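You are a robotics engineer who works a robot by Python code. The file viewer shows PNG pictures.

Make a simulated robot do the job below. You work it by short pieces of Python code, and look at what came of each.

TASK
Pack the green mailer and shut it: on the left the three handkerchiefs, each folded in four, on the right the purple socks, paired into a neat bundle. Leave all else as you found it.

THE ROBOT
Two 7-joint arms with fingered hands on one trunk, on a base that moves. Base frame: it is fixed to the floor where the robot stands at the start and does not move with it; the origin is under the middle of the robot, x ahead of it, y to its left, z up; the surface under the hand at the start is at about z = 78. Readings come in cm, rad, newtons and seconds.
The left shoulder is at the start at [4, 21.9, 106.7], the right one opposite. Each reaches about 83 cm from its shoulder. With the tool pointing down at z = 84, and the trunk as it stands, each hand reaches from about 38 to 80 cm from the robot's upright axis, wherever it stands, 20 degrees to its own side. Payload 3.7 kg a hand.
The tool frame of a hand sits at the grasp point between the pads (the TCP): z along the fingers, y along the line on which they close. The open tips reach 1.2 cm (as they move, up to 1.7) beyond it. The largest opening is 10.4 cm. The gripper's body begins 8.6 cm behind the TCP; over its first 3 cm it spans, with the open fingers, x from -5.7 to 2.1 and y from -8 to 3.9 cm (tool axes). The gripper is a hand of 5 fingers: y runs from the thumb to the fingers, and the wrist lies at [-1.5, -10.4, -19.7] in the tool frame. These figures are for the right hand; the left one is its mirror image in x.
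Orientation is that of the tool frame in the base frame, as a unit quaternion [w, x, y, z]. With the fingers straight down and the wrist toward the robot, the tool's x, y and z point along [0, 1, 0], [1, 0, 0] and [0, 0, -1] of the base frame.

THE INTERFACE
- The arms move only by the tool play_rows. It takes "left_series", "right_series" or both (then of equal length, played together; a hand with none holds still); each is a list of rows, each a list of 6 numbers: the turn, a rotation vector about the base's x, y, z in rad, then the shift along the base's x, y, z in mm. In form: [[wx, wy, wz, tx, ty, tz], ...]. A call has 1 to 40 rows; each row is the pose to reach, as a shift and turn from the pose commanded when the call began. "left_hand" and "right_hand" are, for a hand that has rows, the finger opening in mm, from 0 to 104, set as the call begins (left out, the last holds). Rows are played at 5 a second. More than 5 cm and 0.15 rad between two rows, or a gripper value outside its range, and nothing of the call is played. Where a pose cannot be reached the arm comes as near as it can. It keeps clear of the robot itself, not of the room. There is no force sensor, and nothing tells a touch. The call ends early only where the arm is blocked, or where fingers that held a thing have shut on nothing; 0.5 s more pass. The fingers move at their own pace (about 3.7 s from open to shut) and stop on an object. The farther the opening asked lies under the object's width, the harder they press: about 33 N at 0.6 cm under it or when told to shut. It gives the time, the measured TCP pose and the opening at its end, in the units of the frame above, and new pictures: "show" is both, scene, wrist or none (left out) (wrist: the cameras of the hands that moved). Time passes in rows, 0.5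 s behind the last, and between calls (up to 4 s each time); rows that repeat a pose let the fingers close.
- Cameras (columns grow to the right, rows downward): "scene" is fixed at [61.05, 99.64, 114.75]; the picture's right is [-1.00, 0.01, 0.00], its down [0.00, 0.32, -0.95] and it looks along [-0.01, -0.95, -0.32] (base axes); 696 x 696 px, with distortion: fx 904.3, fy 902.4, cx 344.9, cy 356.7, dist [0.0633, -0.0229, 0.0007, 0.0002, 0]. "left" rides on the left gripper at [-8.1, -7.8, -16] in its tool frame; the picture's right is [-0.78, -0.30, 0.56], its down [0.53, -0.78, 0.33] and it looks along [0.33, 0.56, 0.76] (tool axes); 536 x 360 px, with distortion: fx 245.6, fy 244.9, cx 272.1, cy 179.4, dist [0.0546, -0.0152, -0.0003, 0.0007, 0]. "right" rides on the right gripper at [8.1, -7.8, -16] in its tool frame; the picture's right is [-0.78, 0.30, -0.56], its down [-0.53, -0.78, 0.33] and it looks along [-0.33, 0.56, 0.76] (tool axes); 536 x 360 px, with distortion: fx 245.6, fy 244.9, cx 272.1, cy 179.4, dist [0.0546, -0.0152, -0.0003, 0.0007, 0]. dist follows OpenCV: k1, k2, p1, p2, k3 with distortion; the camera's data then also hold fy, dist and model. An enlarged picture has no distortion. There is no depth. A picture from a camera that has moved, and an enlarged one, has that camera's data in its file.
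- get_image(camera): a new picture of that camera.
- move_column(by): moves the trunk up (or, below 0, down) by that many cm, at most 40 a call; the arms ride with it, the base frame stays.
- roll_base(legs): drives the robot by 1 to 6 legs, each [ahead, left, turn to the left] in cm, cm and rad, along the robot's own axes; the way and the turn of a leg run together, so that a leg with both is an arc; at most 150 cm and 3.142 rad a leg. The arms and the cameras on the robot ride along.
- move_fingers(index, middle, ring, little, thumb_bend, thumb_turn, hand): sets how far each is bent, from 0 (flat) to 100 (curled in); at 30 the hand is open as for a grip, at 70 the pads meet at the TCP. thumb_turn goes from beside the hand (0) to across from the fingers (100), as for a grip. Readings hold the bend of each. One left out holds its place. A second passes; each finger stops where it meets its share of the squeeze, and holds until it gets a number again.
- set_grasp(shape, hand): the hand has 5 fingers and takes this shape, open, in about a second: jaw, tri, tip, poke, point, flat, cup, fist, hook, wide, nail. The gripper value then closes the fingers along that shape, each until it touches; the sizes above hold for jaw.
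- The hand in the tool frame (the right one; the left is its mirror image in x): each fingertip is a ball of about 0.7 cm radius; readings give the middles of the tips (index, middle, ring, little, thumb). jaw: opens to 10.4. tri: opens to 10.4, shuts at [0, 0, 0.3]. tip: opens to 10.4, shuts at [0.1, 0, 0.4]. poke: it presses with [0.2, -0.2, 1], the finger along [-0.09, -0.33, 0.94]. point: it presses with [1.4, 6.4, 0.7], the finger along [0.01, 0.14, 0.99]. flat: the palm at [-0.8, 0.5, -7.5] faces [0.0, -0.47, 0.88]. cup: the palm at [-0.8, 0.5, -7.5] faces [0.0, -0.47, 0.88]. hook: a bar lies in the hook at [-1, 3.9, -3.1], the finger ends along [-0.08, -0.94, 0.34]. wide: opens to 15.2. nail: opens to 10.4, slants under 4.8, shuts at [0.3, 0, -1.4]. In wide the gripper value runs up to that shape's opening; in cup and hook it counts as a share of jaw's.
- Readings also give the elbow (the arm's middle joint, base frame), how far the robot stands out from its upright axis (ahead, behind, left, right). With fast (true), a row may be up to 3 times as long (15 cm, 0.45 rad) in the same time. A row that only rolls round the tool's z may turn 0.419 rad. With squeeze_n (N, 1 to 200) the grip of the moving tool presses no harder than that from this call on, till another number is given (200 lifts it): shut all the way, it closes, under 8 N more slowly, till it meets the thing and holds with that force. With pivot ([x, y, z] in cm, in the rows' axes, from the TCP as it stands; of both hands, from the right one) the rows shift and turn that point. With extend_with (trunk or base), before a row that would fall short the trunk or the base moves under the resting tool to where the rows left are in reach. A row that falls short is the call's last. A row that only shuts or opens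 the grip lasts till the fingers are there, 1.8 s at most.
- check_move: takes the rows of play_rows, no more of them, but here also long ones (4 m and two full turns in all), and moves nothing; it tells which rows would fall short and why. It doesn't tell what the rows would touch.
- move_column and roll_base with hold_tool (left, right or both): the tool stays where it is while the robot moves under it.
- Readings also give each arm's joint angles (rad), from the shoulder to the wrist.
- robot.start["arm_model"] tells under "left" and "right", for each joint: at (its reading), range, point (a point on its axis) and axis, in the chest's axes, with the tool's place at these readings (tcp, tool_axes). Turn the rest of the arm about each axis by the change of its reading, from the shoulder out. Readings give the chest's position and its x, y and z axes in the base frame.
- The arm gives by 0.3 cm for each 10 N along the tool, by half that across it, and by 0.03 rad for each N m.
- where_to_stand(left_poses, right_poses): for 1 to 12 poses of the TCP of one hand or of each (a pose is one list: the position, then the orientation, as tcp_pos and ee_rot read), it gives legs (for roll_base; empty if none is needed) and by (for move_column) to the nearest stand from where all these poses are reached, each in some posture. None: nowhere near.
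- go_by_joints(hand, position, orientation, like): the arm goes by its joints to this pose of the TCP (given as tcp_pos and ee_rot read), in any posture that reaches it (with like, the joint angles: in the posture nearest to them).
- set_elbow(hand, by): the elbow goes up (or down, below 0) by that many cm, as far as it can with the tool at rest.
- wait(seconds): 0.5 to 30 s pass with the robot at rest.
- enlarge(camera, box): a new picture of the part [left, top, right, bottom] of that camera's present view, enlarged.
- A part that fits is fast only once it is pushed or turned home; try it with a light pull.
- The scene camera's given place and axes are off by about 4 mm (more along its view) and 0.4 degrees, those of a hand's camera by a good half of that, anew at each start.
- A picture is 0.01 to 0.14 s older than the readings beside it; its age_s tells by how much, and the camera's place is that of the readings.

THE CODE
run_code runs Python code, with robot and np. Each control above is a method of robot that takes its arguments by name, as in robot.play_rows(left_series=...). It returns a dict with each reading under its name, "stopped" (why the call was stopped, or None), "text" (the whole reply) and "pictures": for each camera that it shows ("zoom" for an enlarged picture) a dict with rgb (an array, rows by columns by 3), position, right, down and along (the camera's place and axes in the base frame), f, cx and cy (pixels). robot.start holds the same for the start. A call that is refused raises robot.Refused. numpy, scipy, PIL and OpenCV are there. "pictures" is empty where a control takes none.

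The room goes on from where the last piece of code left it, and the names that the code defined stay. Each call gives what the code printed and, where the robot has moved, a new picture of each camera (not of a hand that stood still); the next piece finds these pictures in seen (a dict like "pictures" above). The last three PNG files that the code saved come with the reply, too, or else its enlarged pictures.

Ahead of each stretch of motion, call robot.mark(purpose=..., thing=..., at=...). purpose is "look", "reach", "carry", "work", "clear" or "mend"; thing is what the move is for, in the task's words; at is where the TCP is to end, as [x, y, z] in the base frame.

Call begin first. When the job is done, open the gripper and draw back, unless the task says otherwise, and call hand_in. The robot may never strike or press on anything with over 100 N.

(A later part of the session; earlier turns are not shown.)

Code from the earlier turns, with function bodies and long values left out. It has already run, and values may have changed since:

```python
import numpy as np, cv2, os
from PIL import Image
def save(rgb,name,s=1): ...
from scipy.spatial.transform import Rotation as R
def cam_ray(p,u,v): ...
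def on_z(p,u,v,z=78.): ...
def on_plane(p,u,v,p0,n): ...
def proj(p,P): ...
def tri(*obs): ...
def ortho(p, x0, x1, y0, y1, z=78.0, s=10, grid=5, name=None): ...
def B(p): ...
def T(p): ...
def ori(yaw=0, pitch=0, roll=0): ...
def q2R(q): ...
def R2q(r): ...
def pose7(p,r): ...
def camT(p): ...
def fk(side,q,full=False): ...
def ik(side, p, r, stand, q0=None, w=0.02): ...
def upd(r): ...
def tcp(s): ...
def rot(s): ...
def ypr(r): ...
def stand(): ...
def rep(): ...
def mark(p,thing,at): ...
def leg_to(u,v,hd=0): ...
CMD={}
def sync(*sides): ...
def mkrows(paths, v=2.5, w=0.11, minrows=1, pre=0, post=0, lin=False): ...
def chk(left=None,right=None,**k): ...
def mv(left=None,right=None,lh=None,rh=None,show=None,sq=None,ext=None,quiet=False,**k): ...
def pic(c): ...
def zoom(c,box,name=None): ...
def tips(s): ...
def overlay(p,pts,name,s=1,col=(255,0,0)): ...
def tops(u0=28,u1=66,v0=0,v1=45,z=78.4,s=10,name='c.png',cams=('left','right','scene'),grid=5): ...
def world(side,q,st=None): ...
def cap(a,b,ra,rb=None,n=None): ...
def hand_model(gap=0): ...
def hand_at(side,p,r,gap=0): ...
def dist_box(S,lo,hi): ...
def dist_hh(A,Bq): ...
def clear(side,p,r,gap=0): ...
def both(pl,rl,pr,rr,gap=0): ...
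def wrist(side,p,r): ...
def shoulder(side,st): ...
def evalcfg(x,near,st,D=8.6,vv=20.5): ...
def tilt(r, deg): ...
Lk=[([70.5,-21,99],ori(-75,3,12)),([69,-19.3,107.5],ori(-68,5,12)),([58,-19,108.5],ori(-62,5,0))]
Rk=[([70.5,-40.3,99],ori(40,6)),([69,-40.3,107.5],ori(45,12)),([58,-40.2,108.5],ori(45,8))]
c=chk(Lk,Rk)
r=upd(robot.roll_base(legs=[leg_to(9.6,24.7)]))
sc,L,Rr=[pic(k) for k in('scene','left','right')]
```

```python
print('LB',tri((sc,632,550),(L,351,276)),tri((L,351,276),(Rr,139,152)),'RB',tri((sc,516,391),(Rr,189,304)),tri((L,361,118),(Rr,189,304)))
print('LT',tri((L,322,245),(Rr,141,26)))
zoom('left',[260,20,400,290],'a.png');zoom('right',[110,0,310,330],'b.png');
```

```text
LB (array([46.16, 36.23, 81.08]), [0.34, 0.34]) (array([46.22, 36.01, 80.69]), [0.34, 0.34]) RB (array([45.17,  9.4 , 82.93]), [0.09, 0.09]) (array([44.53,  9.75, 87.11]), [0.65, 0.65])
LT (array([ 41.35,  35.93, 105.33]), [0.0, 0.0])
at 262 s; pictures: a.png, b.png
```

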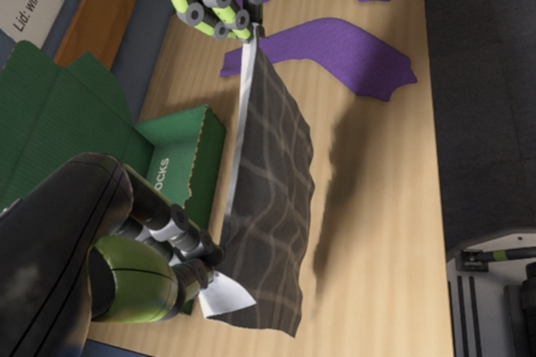

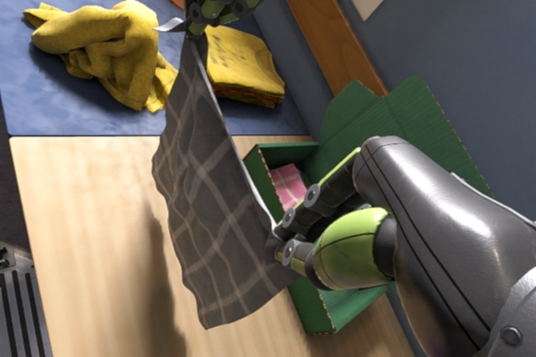

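```python
a,b=ori(-65,3,-3),ori(45,5)
Lk=[([40.8,35.8,105.8],a),([46.3,35.8,102.9],a),([57.2,35.8,92.2],ori(-72,2,0))]
Rk=[([41.0,14.5,103.8],b),([46.5,14.5,100.9],b),([57.4,14.5,90.2],ori(45,3))]
c=chk(Lk,Rk)
if 'every row' in c['text']:
    mark('work','grey handkerchief',Lk[-1][0])
    r=mv(Lk,Rk,v=2.3)
    z=zoom('scene',[380,300,696,640],'a.png'); tops(34,66);
```

```text
12 rows: every row is in reach
left fingertips at the last pose, as now bent (base frame): [[50.9, 42.8, 91.6], [52.1, 44.8, 91.9], [53.7, 45.2, 92.2], [55.1, 45.7, 93.4], [51.4, 43.8, 92.1]]
right fingertips at the last pose, as now bent (base frame): [[54.3, 23.6, 89.8], [55.7, 22.6, 89.7], [56.9, 21.2, 90.2], [58.1, 20.4, 91.4], [54.2, 22.2, 89.9]]
t 269.6 stopped None stand [ 10.3  25.2  -0.5 106.7]
left [57.15 35.82 92.28] ypr [-71.6   2.1  -0.1] gap 0.0 elbow [ 37.  69. 105.] q [ 1.46  0.83 -1.26  1.81  1.74 -1.15 -0.3 ]
right [57.43 14.64 90.23] ypr [45.1  2.9 -0. ] gap 0.0 elbow [ 35. -20. 109.] q [ 1.69  0.88 -1.62  2.    1.4  -0.92  0.41]
at 273 s; pictures: scene, right, left, a.png, c.png
```

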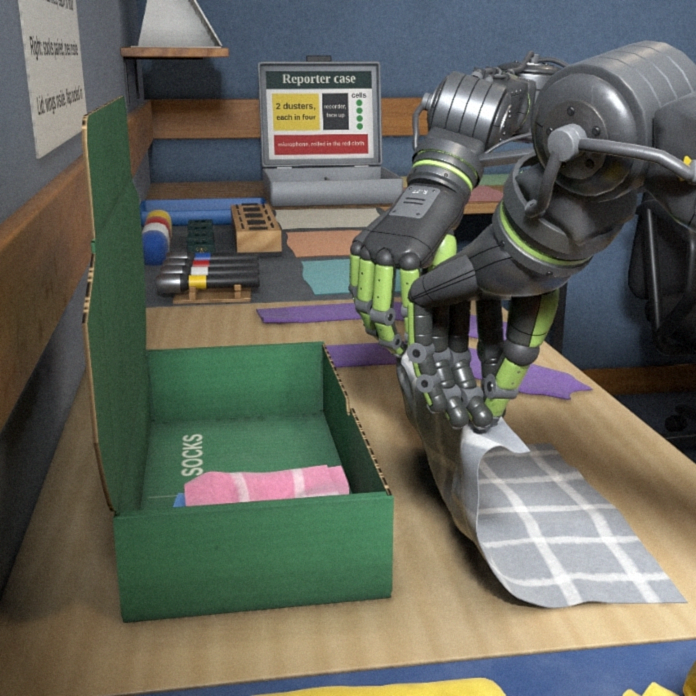

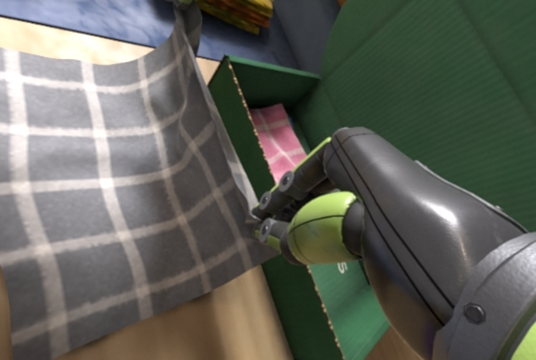

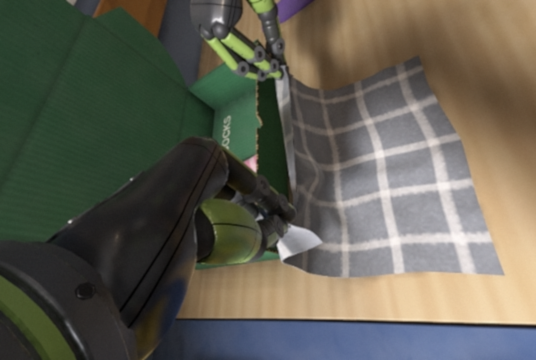

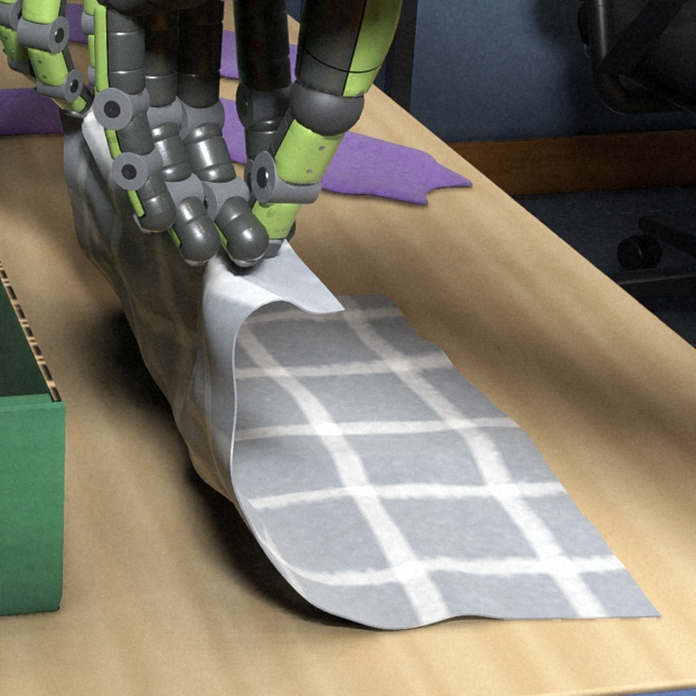

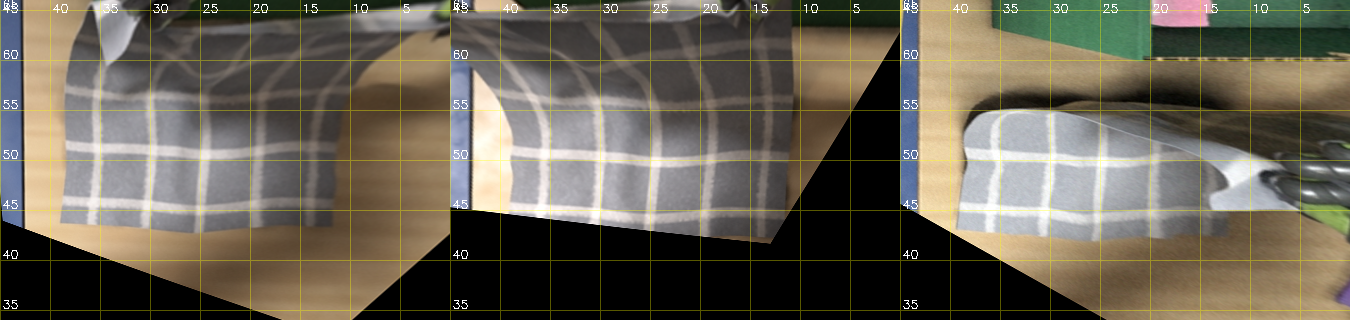

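```python
a,b=tilt(ori(-80,0),-15),tilt(ori(45,0),-18)
Lk=[([53,35.7,87.8],tilt(ori(-76,1),-8)),([47.7,35.5,83.0],a)]
Rk=[([53.5,14.3,86.8],tilt(ori(45,2),-10)),([48.6,14.1,83.0],b)]
c=chk(Lk+[([44.5,35.5,80.1],tilt(ori(-82,0),-8))],Rk+[([45.3,14.1,80.1],b)])
r=mv(Lk,Rk,v=2.0)
z=zoom('scene',[440,380,696,636],'a.png');
L,Rr=pic('left'),pic('right')
a_=ortho(L,38,62,6,42,s=16,z=82,grid=2);b_=ortho(Rr,38,62,6,42,s=16,z=82,grid=2);save(np.hstack([a_,b_]),'c.png')
```

```text
9 rows: every row is in reach
left fingertips at the last pose, as now bent (base frame): [[38.1, 40.7, 79.6], [39.7, 42.5, 79.7], [41.3, 42.6, 79.7], [43.0, 42.8, 80.7], [38.8, 41.6, 80.0]]
right fingertips at the last pose, as now bent (base frame): [[42.2, 21.6, 79.7], [43.6, 20.4, 79.3], [44.9, 19.0, 79.5], [46.5, 18.3, 80.3], [42.2, 20.3, 80.0]]
t 274.6 stopped None stand [ 10.3  25.2  -0.5 106.6]
left [47.76 35.43 83.15] ypr [-79.9  -2.3 -14.9] gap 0.0 elbow [ 36.  70. 101.] q [ 1.29  0.87 -1.35  1.92  1.85 -1.14 -0.36]
right [48.59 14.36 83.07] ypr [ 46.4 -12.5  13.1] gap 0.0 elbow [ 35. -20. 107.] q [ 1.58  0.89 -1.68  2.06  1.56 -1.    0.44]
at 277 s; pictures: scene, right, left, a.png, c.png
```

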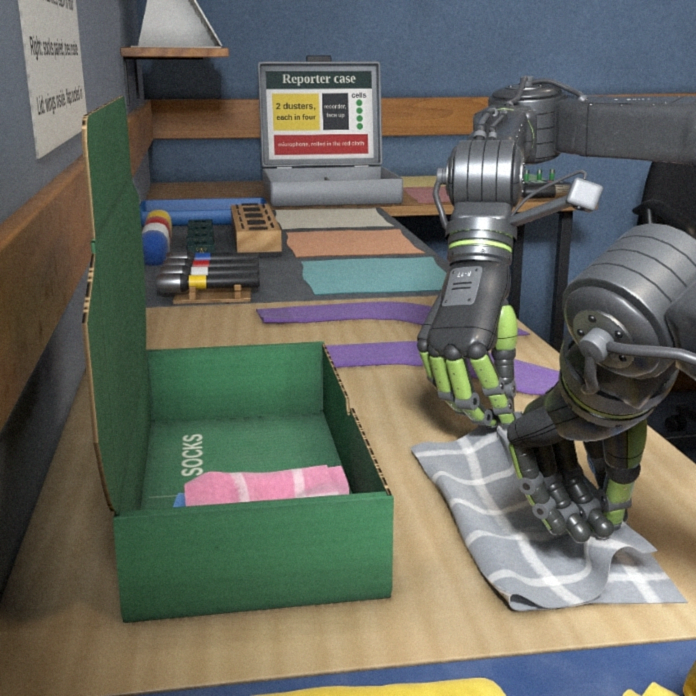

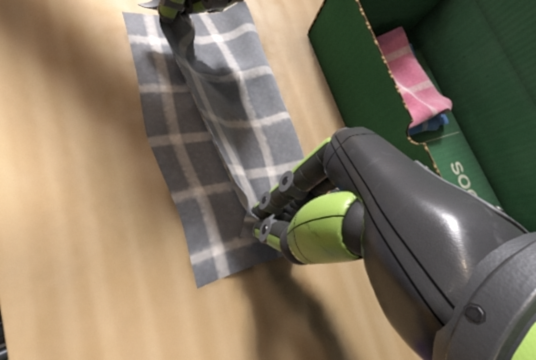

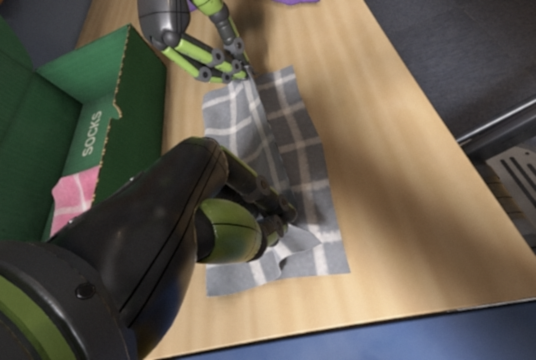

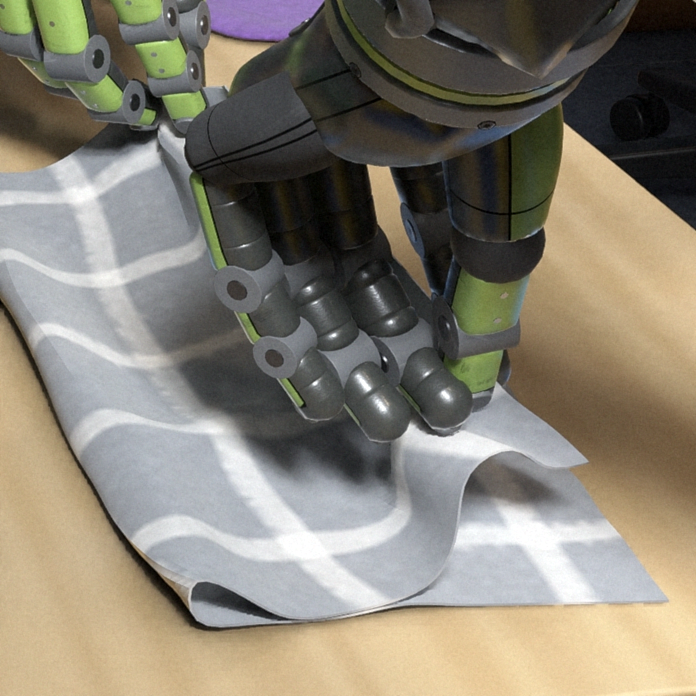

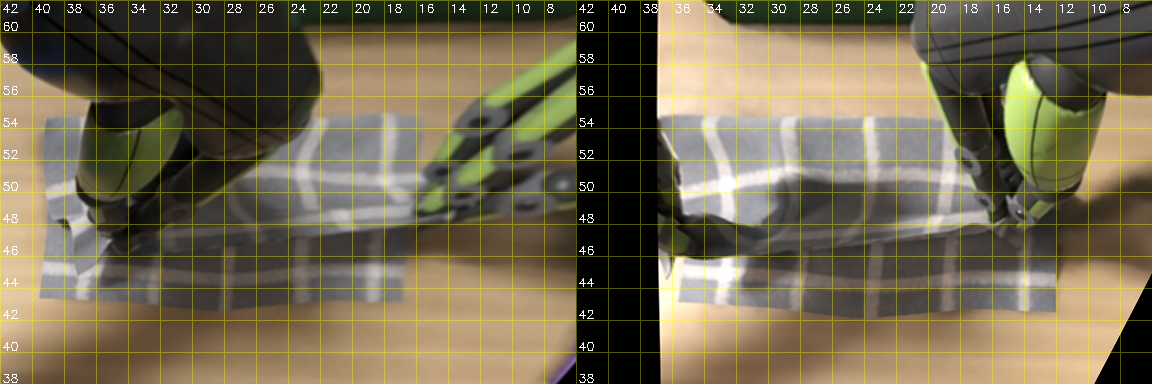

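```python
zoom('left',[215,55,335,235],'a.png');zoom('right',[150,20,290,260],'b.png');zoom('scene',[460,390,560,490],'c.png');
zoom('left',[225,55,285,125],'d.png');zoom('right',[215,180,285,260],'e.png');
save(np.vstack([np.hstack([np.array(Image.open(n)) for n in('a.png','b.png')]),np.hstack([np.array(Image.open(n)) for n in('d.png','e.png')])]),'f.png',1.4)
```

```text
at 284 s; pictures: d.png, e.png, f.png
```

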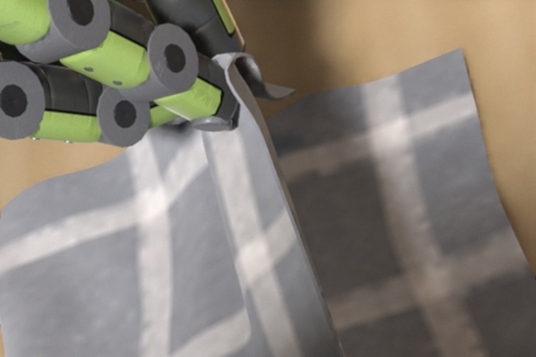

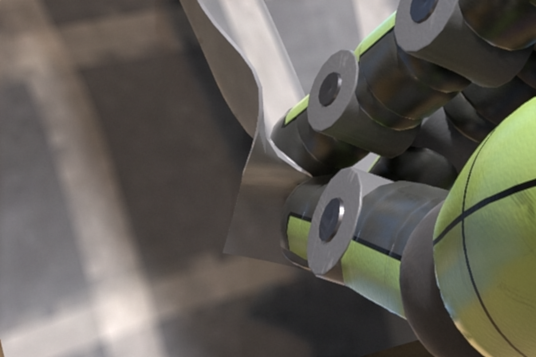

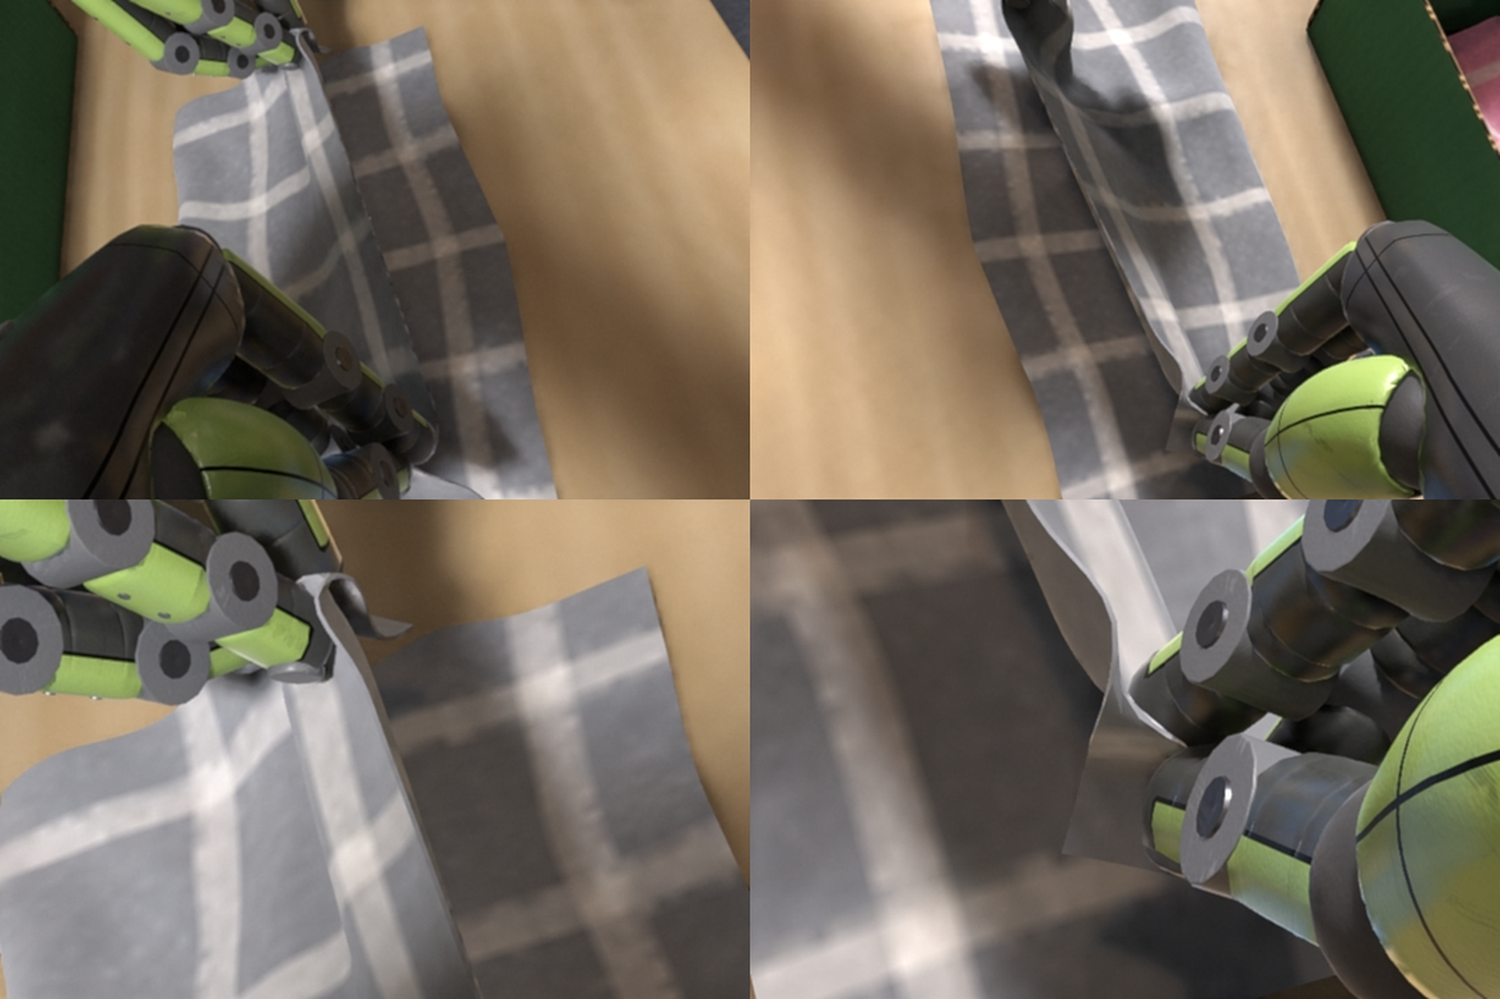

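```python
a,b=tilt(ori(-82,0),-8),tilt(ori(45,0),-10)
mark('work','grey handkerchief',[44.3,35.5,80])
r=mv([([44.3,35.6,80.1],a)],[([44.8,14.0,80.1],b)],v=1.5,quiet=True)
mark('clear','grey handkerchief',[45,33,86])
r=mv([([44.2,36,81.3],None),([45,33,86],ori(-82,0,0))],[([44.6,13.8,81.3],None),([50,14,86],ori(62,0,0))],lh=32,rh=32,pre=1,v=2.0)
z=zoom('scene',[380,380,696,640],'a.png'); tops(38,64,4,42,s=12,grid=2,z=78.4);
```

```text
t 289.3 stopped None stand [ 10.3  25.2  -0.5 106.6]
left [45.   33.09 86.02] ypr [-82.1   0.2  -0.1] gap 3.24 elbow [ 35.  71. 103.] q [ 1.35  0.92 -1.35  2.22  1.59 -1.04 -0.16]
right [49.99 14.13 86.06] ypr [61.9 -0.   0.1] gap 3.2 elbow [ 33. -22. 108.] q [ 1.64  0.98 -1.68  2.15  1.5  -0.86  0.11]
at 289 s; pictures: scene, right, left, a.png, c.png
```

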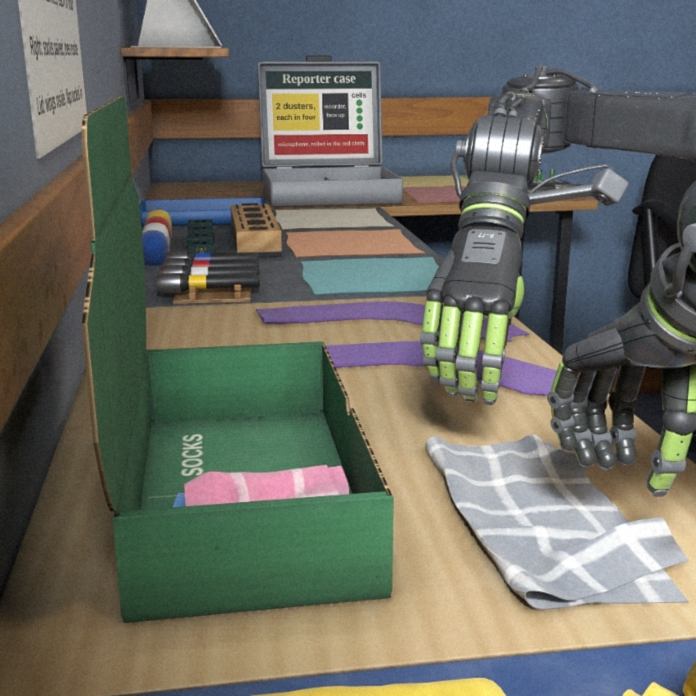

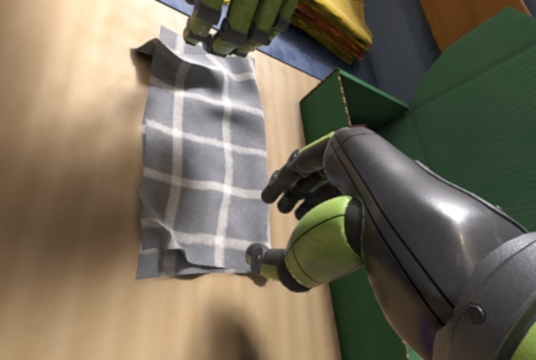

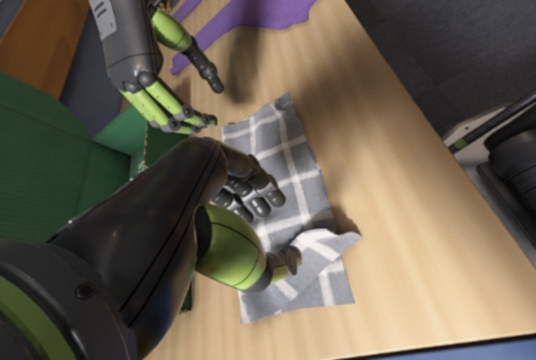

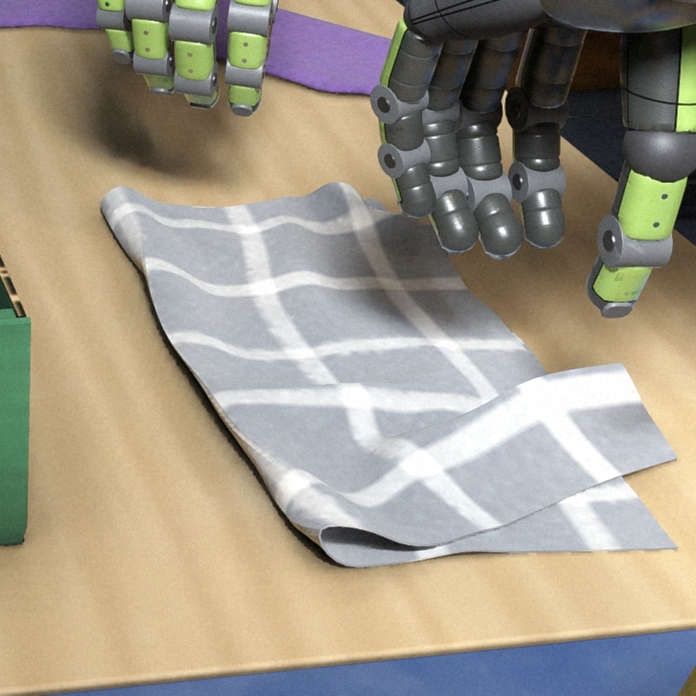

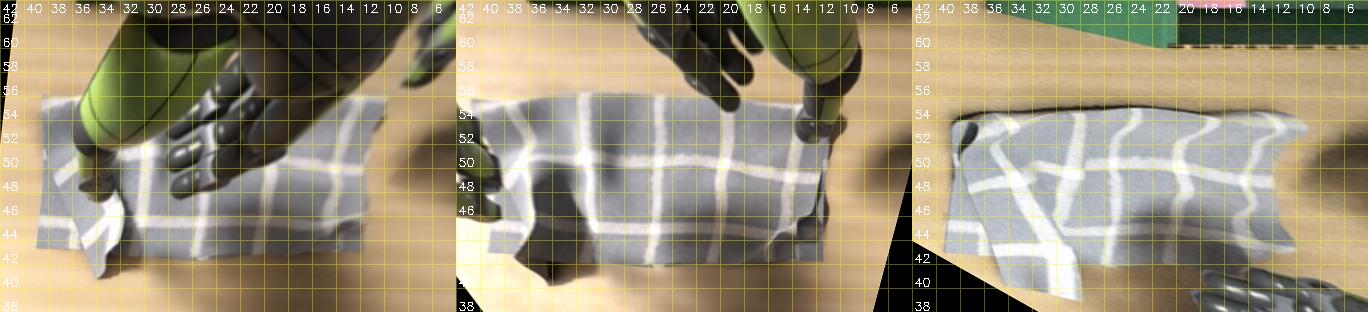

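```python
L,Rr=pic('left'),pic('right')
zl=zoom('left',[260,205,380,330],'a.png');zr=zoom('right',[115,10,235,100],'b.png')
print('corner',tri((z,677,461),(L,361,236)),tri((z,677,461),(Rr,130,50)))
print('crest',tri((z,623,365),(Rr,157,38)))
```

```text
corner (array([40.48, 34.21, 78.41]), [0.35, 0.35]) (array([40.17, 34.27, 78.18]), [0.04, 0.04])
crest (array([42.16, 33.56, 81.66]), [0.01, 0.01])
at 289 s; pictures: a.png, b.png
```

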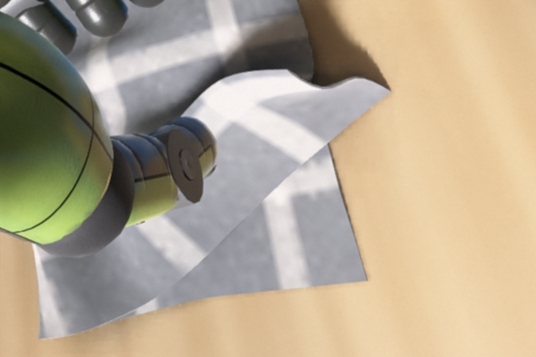

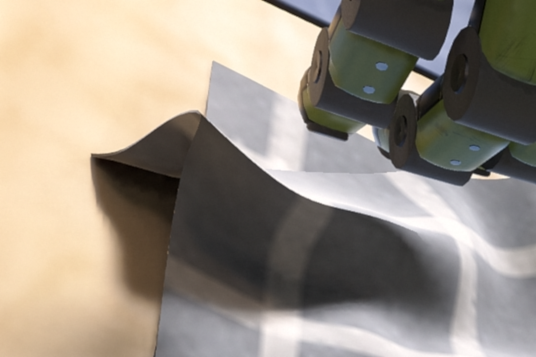

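```python
mark('work','grey handkerchief',[44.4,34.7,79.3])
o=ori(-86,0.2,0)
r=mv([([44.4,32.9,82.5],o),([44.4,33.1,79.05],o)],v=1.6)
zoom('scene',[480,460,696,640],'a.png')
r=mv([([44.4,34.7,79.05],o)],lh=64,minrows=6,quiet=True)
zoom('scene',[480,460,696,640],'b.png')
mark('reach','grey handkerchief',[45,25.5,82])
r=mv([([44.4,34.7,82],None),([45,30,85],ori(-90,-0.2,0))],v=2.2)
zoom('scene',[400,400,696,640],'c.png');
```

```text
t 290.9 stopped None stand [ 10.3  25.2  -0.5 106.6]
left [44.35 33.1  79.36] ypr [-85.9   0.4   0.1] gap 3.22 elbow [ 34.  71. 100.] q [ 1.21  0.91 -1.43  2.18  1.48 -0.95 -0.3 ]
right [49.94 14.1  86.06] ypr [61.8 -0.   0.1] gap 3.2 elbow [ 33. -22. 108.] q [ 1.63  0.98 -1.68  2.15  1.5  -0.86  0.12]
t 294.9 stopped None stand [ 10.3  25.2  -0.5 106.6]
left [44.97 30.12 84.97] ypr [-89.8  -0.2  -0.1] gap 6.36 elbow [ 38.  68. 102.] q [ 1.35  0.79 -1.38  2.14  1.61 -1.06 -0.26]
right [50.03 14.08 85.98] ypr [61.9 -0.   0.1] gap 3.2 elbow [ 33. -22. 108.] q [ 1.63  0.98 -1.68  2.15  1.5  -0.86  0.11]
at 295 s; pictures: scene, left, a.png, b.png, c.png
```

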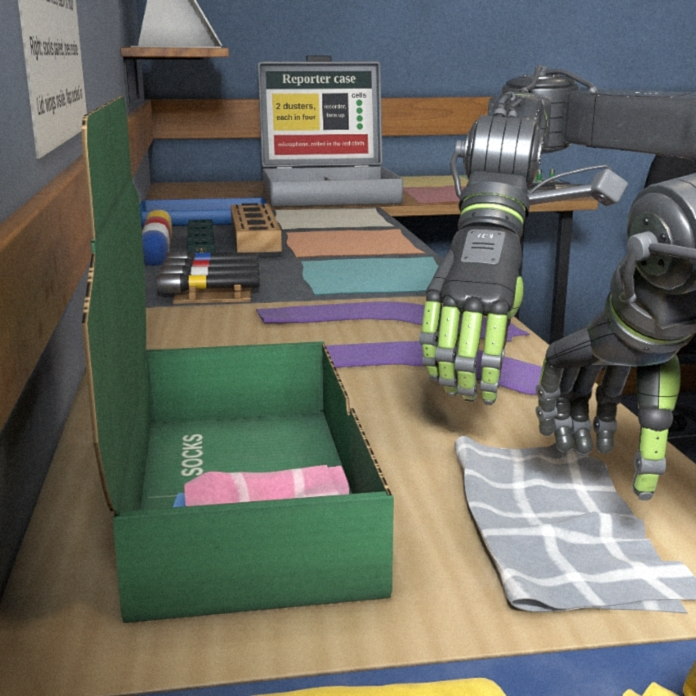

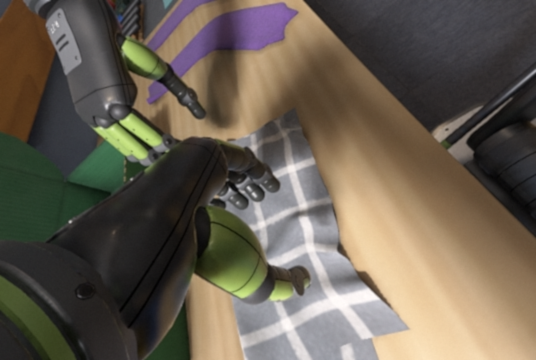

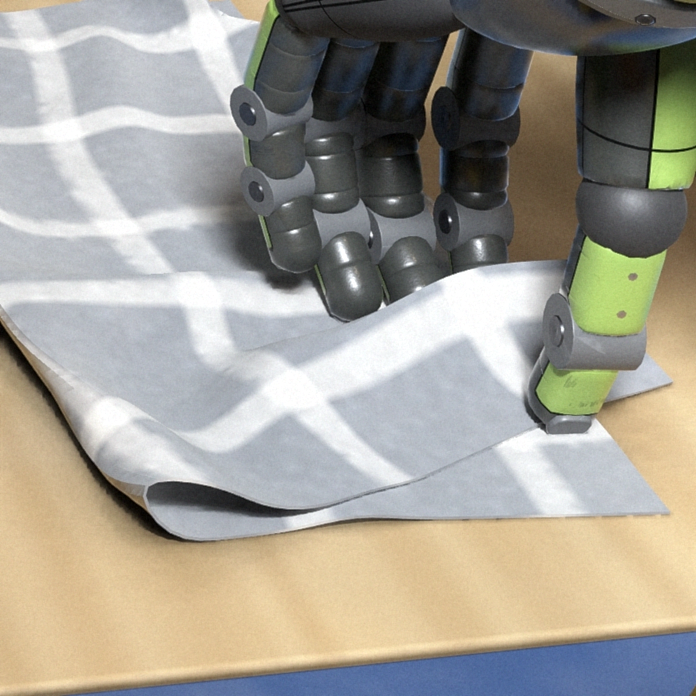

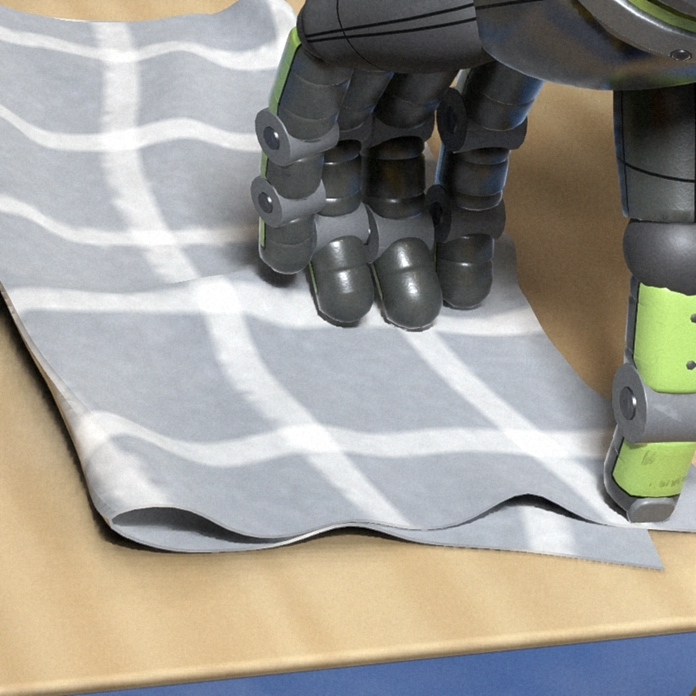

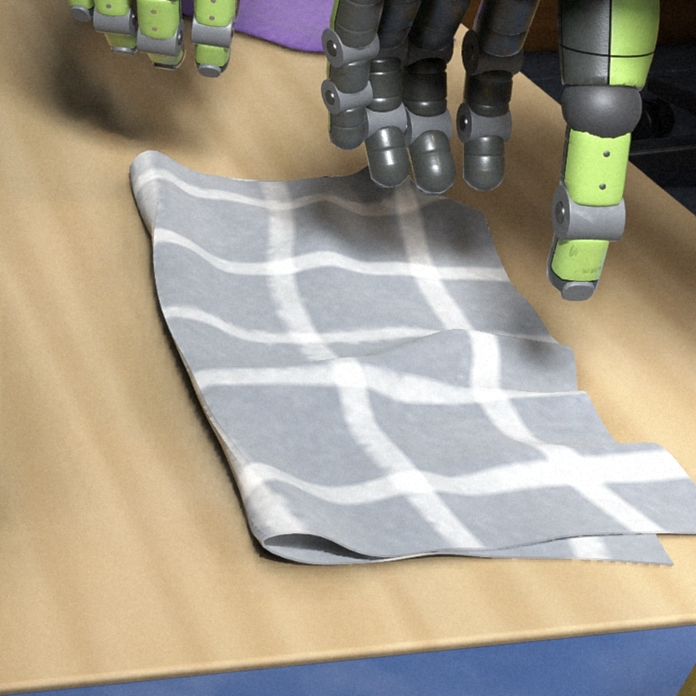

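```python
rep()
tops(38,64,4,42,s=12,grid=2,z=78.4)
import inspect
```

```text
t 294.9 stopped None stand [ 10.3  25.2  -0.5 106.6]
left [44.97 30.12 84.97] ypr [-89.8  -0.2  -0.1] gap 6.36 elbow [ 38.  68. 102.] q [ 1.35  0.79 -1.38  2.14  1.61 -1.06 -0.26]
right [50.03 14.08 85.98] ypr [61.9 -0.   0.1] gap 3.2 elbow [ 33. -22. 108.] q [ 1.63  0.98 -1.68  2.15  1.5  -0.86  0.11]
at 295 s; pictures: c.png
```

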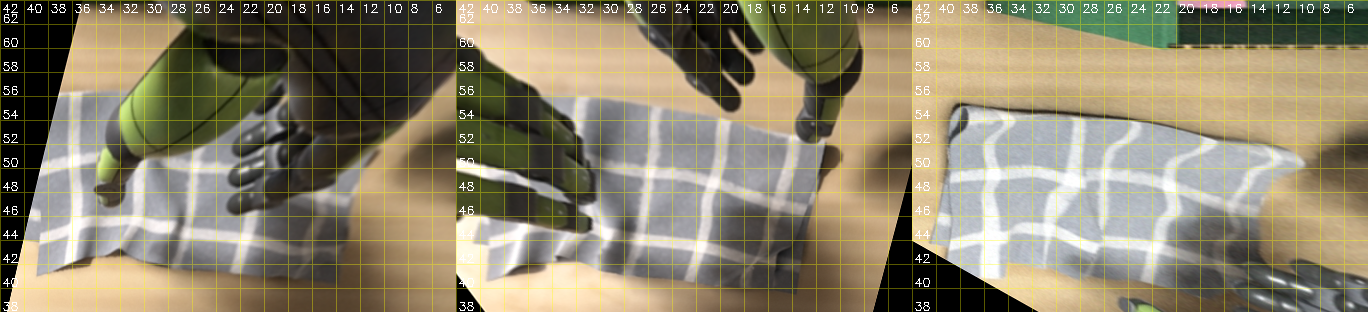

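```python
ps=[pic(c) for c in ('left','right','scene')]
save(np.hstack([ps[0]['rgb'],ps[1]['rgb']]),'a.png')
save(ps[2]['rgb'],'b.png')
save(np.vstack([ortho(p,38,60,6,44,s=24,z=78.4,grid=2) for p in ps[:2]]),'c.png')
```

```text
at 295 s; pictures: a.png, b.png, c.png
```

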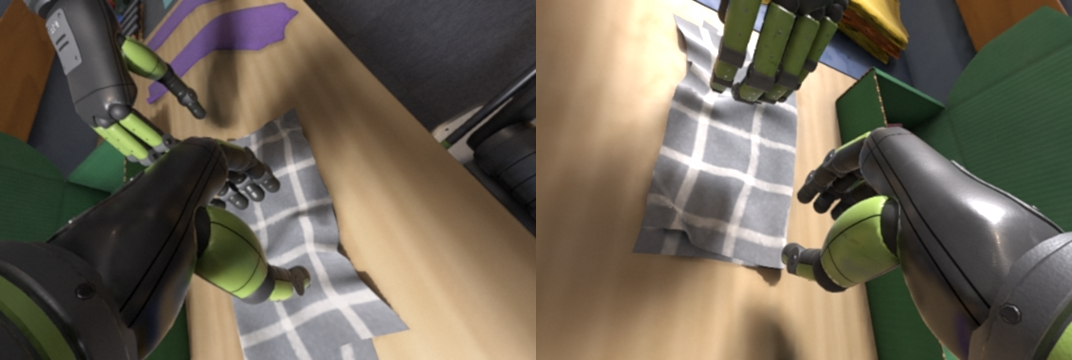

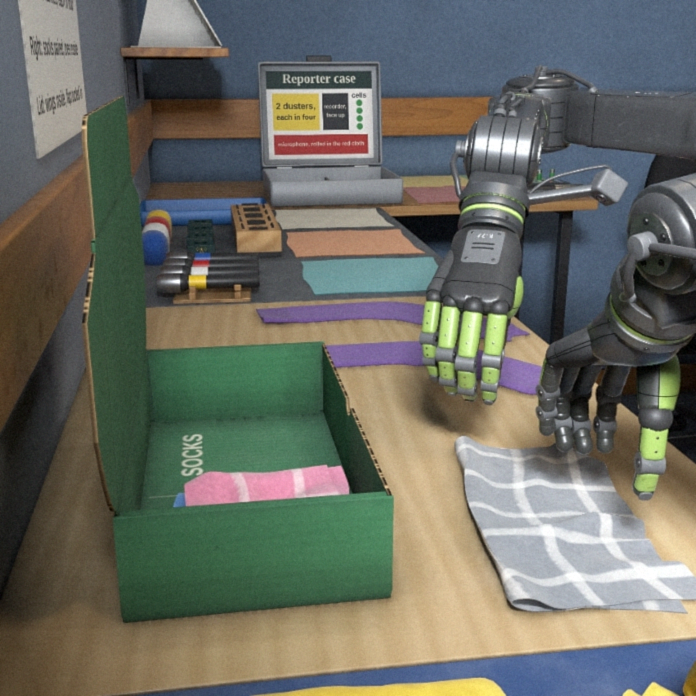

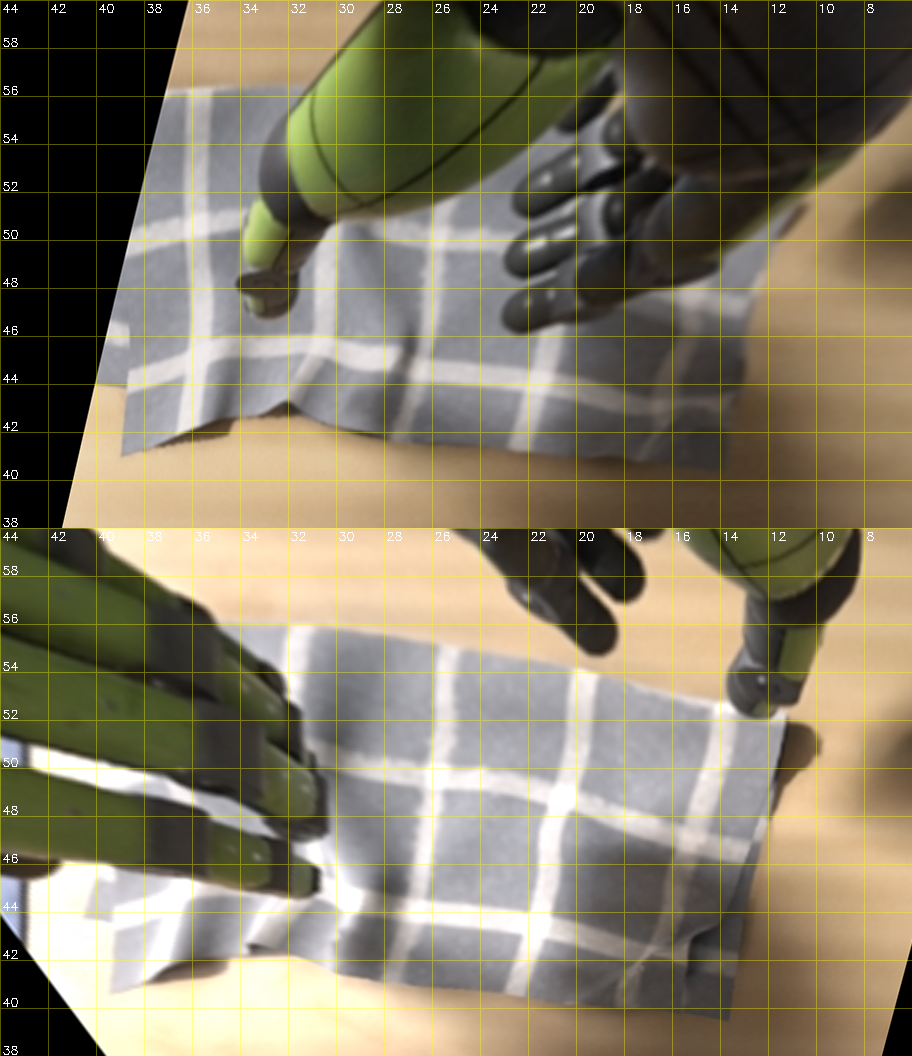

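```python
z1=zoom('right',[80,160,280,300],'a.png')
z2=zoom('scene',[440,410,696,640],'b.png')
z3=zoom('left',[230,180,430,360],'c.png')
```

```text
at 295 s; pictures: a.png, b.png, c.png
```

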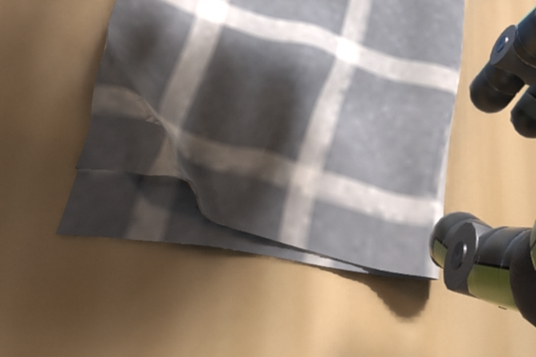

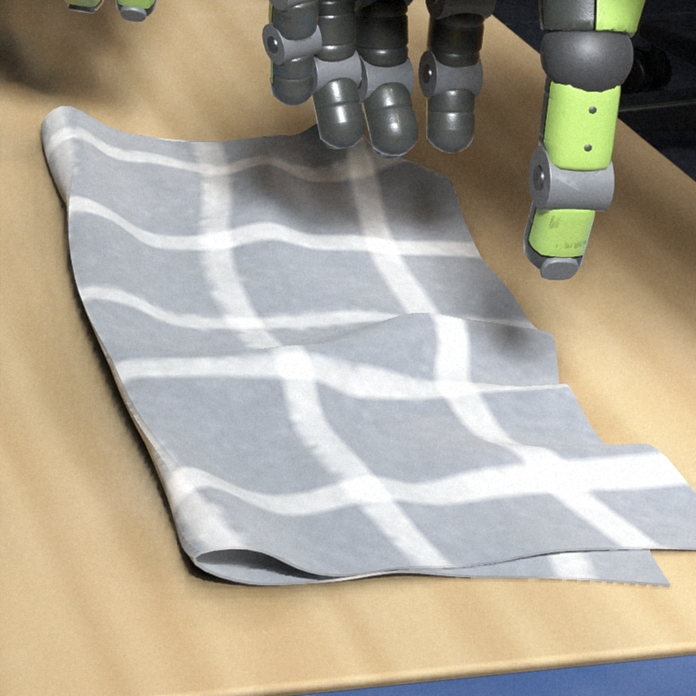

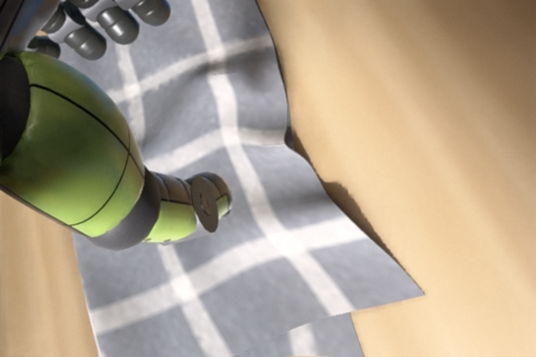

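```python
pl=np.array([43.7,27.0,78.9]); pr=np.array([52.3,25.6,78.85])
rl=ori(-97,-0.2,0); rr=ori(83,-0.2,0)
print(both(pl,rl,pr,rr,3.2))
Lk=[([44.2,28.2,84],ori(-94,-0.2,0)),([43.7,27.0,82],rl),(pl,rl)]
Rk=[([51.8,22.5,85],ori(76,-0.2,0)),([52.3,25.6,82],rr),(pr,rr)]
print(chk(Lk,Rk))
```

```text
L {'front': 14.4, 'back': 32.0, 'lid': 30.2, 'left': 15.3, 'right': 26.4} 
 R {'front': 5.4, 'back': 23.2, 'lid': 23.5, 'left': 8.2, 'right': 16.6}  hh 1.2
None
8 rows: every row is in reach
left fingertips at the last pose, as now bent (base frame): [[38.7, 29.3, 78.4], [40.4, 29.3, 78.4], [42.1, 29.3, 78.8], [43.7, 29.2, 80.1], [39.1, 37.2, 78.6]]
right fingertips at the last pose, as now bent (base frame): [[47.3, 35.4, 78.5], [49.0, 35.4, 78.5], [50.7, 35.6, 78.9], [52.2, 35.8, 80.1], [48.0, 30.6, 78.6]]
{'stopped': None, 'text': 'every row is in reach\nleft fingertips at the last pose, as now bent (base frame): [[38.7, 29.3, 78.4], [40.4, 29.3, 78.4], [42.1, 29.3, 78.8], [43.7, 29.2, 80.1], [39.1, 37.2, 78.6]]\nright fingertips at the last pose, as now bent (base frame): [[47.3, 35.4, 78.5], [49.0, 35.4, 78.5], [50.7, 35.6, 78.9], [52.2, 35.8, 80.1], [48.0, 30.6, 78.6]]', 'every row is in reach': '', 'left fingertips at the last pose, as now bent (base frame)': [[38.7, 29.3, 78.4], [40.4, 29.3, 78.4], [42.1, 29.3, 78.8], [43.7, 29.2, 80.1], [39.1, 37.2, 78.6]], 'right fingertips at the last pose, as now bent (base frame)': [[47.3, 35.4, 78.5], [49.0, 35.4, 78.5], [50.7, 35.6, 78.9], [52.2, 35.8, 80.1], [48.0, 30.6, 78.6]], 'pictures': {}}
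at 295 s; pictures: scene
```

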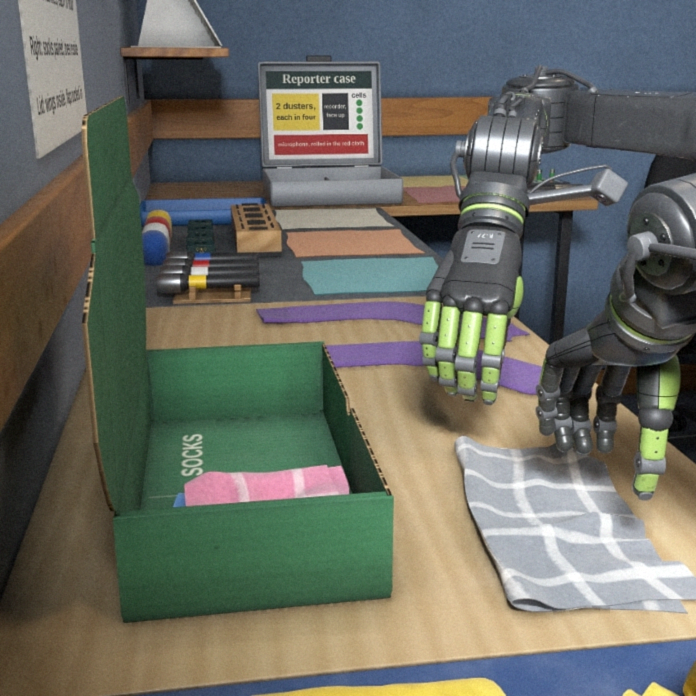

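```python
def pathclear(Lk,Rk,gap=3.2,**k):
    paths={'left':Lk,'right':Rk}
    out,_=mkrows(paths,**k)
    for rl_,rr_ in zip(out['left_series'],out['right_series']):
        P={}
        for s,row in (('left',rl_),('right',rr_)):
            P[s]=(CMD[s][0]+T(np.array(row[3:])/10),R.from_rotvec(row[:3])*CMD[s][1])
        print(P['left'][0].round(1),P['right'][0].round(1),end=' '); both(P['left'][0],P['left'][1],P['right'][0],P['right'][1],gap)
Lk=[([43.9,28.2,84],ori(-94,-0.2,0)),([43.7,27.0,82],rl),(pl,rl)]
Rk=[([52.4,21.5,85],ori(76,-0.2,0)),([52.3,25.6,82],rr),(pr,rr)]
pathclear(Lk,Rk,gap=4.0,v=2.2)
```

```text
[44.8 29.8 84.9] [50.4 15.  86. ]  L {'front': 13.6, 'back': 31.3, 'lid': 30.2, 'left': 15.4, 'right': 28.2} 
 R {'front': 7.4, 'back': 24.8, 'lid': 24.8, 'left': 18.2, 'right': 15.7}  hh 5.9
[44.5 29.3 84.8] [51.1 16.9 85.9]  L {'front': 13.9, 'back': 31.6, 'lid': 30.3, 'left': 16.0, 'right': 27.9} 
 R {'front': 6.7, 'back': 24.1, 'lid': 24.1, 'left': 16.1, 'right': 17.0}  hh 4.2
[44.2 28.9 84.5] [51.8 18.8 85.6]  L {'front': 14.2, 'back': 32.0, 'lid': 30.5, 'left': 16.3, 'right': 27.6} 
 R {'front': 6.0, 'back': 23.4, 'lid': 23.5, 'left': 14.0, 'right': 17.8}  hh 2.9
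[44.  28.4 84.2] [52.3 20.8 85.2]  L {'front': 14.5, 'back': 32.2, 'lid': 30.5, 'left': 16.6, 'right': 27.3} 
 R {'front': 5.5, 'back': 23.0, 'lid': 23.2, 'left': 12.0, 'right': 18.3}  hh 2.5
[43.8 27.9 83.7] [52.4 22.7 84.5]  L {'front': 14.7, 'back': 32.3, 'lid': 30.4, 'left': 16.7, 'right': 26.9} 
 R {'front': 5.4, 'back': 23.0, 'lid': 23.3, 'left': 10.3, 'right': 19.1}  hh 1.8
[43.7 27.3 83. ] [52.3 24.5 83.5]  L {'front': 14.8, 'back': 32.4, 'lid': 30.3, 'left': 16.6, 'right': 26.4} 
 R {'front': 5.4, 'back': 23.1, 'lid': 23.4, 'left': 8.9, 'right': 19.1}  hh 1.4
[43.7 27.  81.9] [52.3 25.6 81.8]  L {'front': 14.7, 'back': 32.4, 'lid': 30.2, 'left': 16.2, 'right': 26.2} 
 R {'front': 5.5, 'back': 23.3, 'lid': 23.5, 'left': 8.0, 'right': 18.4}  hh 1.2
[43.7 27.  79.9] [52.3 25.6 79.8]  L {'front': 14.5, 'back': 32.2, 'lid': 30.2, 'left': 15.6, 'right': 26.2} 
 R {'front': 5.4, 'back': 23.2, 'lid': 23.5, 'left': 8.0, 'right': 17.1}  hh 1.2
[43.7 27.  78.9] [52.3 25.6 78.8]  L {'front': 14.4, 'back': 32.0, 'lid': 30.2, 'left': 15.3, 'right': 26.2} 
 R {'front': 5.4, 'back': 23.2, 'lid': 23.5, 'left': 8.0, 'right': 16.6}  hh 1.2
at 295 s; pictures: none, as the robot has not moved
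```

```python
mark('reach','grey handkerchief (middle line, second fold)',pl)
mv(Lk,Rk,lh=32,rh=32,v=2.0,post=1)
mark('work','grey handkerchief (pinch middle line)',pl)
mv([(None,None)],[(None,None)],lh=0,rh=0,post=1)
print(tips('left').round(1),tips('right').round(1))
```

```text
t 297.5 stopped None stand [ 10.3  25.2  -0.5 106.5]
left [43.59 27.01 79.36] ypr [-96.7  -0.1  -0.1] gap 3.16 elbow [39. 66. 98.] q [ 1.24  0.68 -1.45  2.08  1.52 -1.   -0.36]
right [52.34 25.83 79.35] ypr [83.   0.1 -0.1] gap 3.28 elbow [ 42. -12. 104.] q [ 1.48  0.55 -1.7   1.8   1.62 -0.78 -0.27]
!! right off by [0.08 0.31 0.58] 0.008
t 300.1 stopped None stand [ 10.3  25.2  -0.5 106.5]
left [43.82 26.99 79.38] ypr [-96.7   0.    0.5] gap 0.38 elbow [39. 66. 98.] q [ 1.24  0.68 -1.45  2.08  1.52 -1.   -0.36]
right [52.38 25.91 79.43] ypr [83.   0.2 -0.2] gap 0.0 elbow [ 42. -12. 104.] q [ 1.49  0.55 -1.7   1.8   1.62 -0.78 -0.27]
[[43.1 26.  79.2]
 [44.8 26.  79.1]
 [46.4 26.1 79.4]
 [48.  25.8 80.6]
 [43.9 27.3 79.2]] [[51.8 26.1 79. ]
 [53.3 26.  79. ]
 [55.1 25.6 79.3]
 [56.6 25.5 80.7]
 [52.1 24.7 79.2]]
at 300 s; pictures: scene, right, left
```

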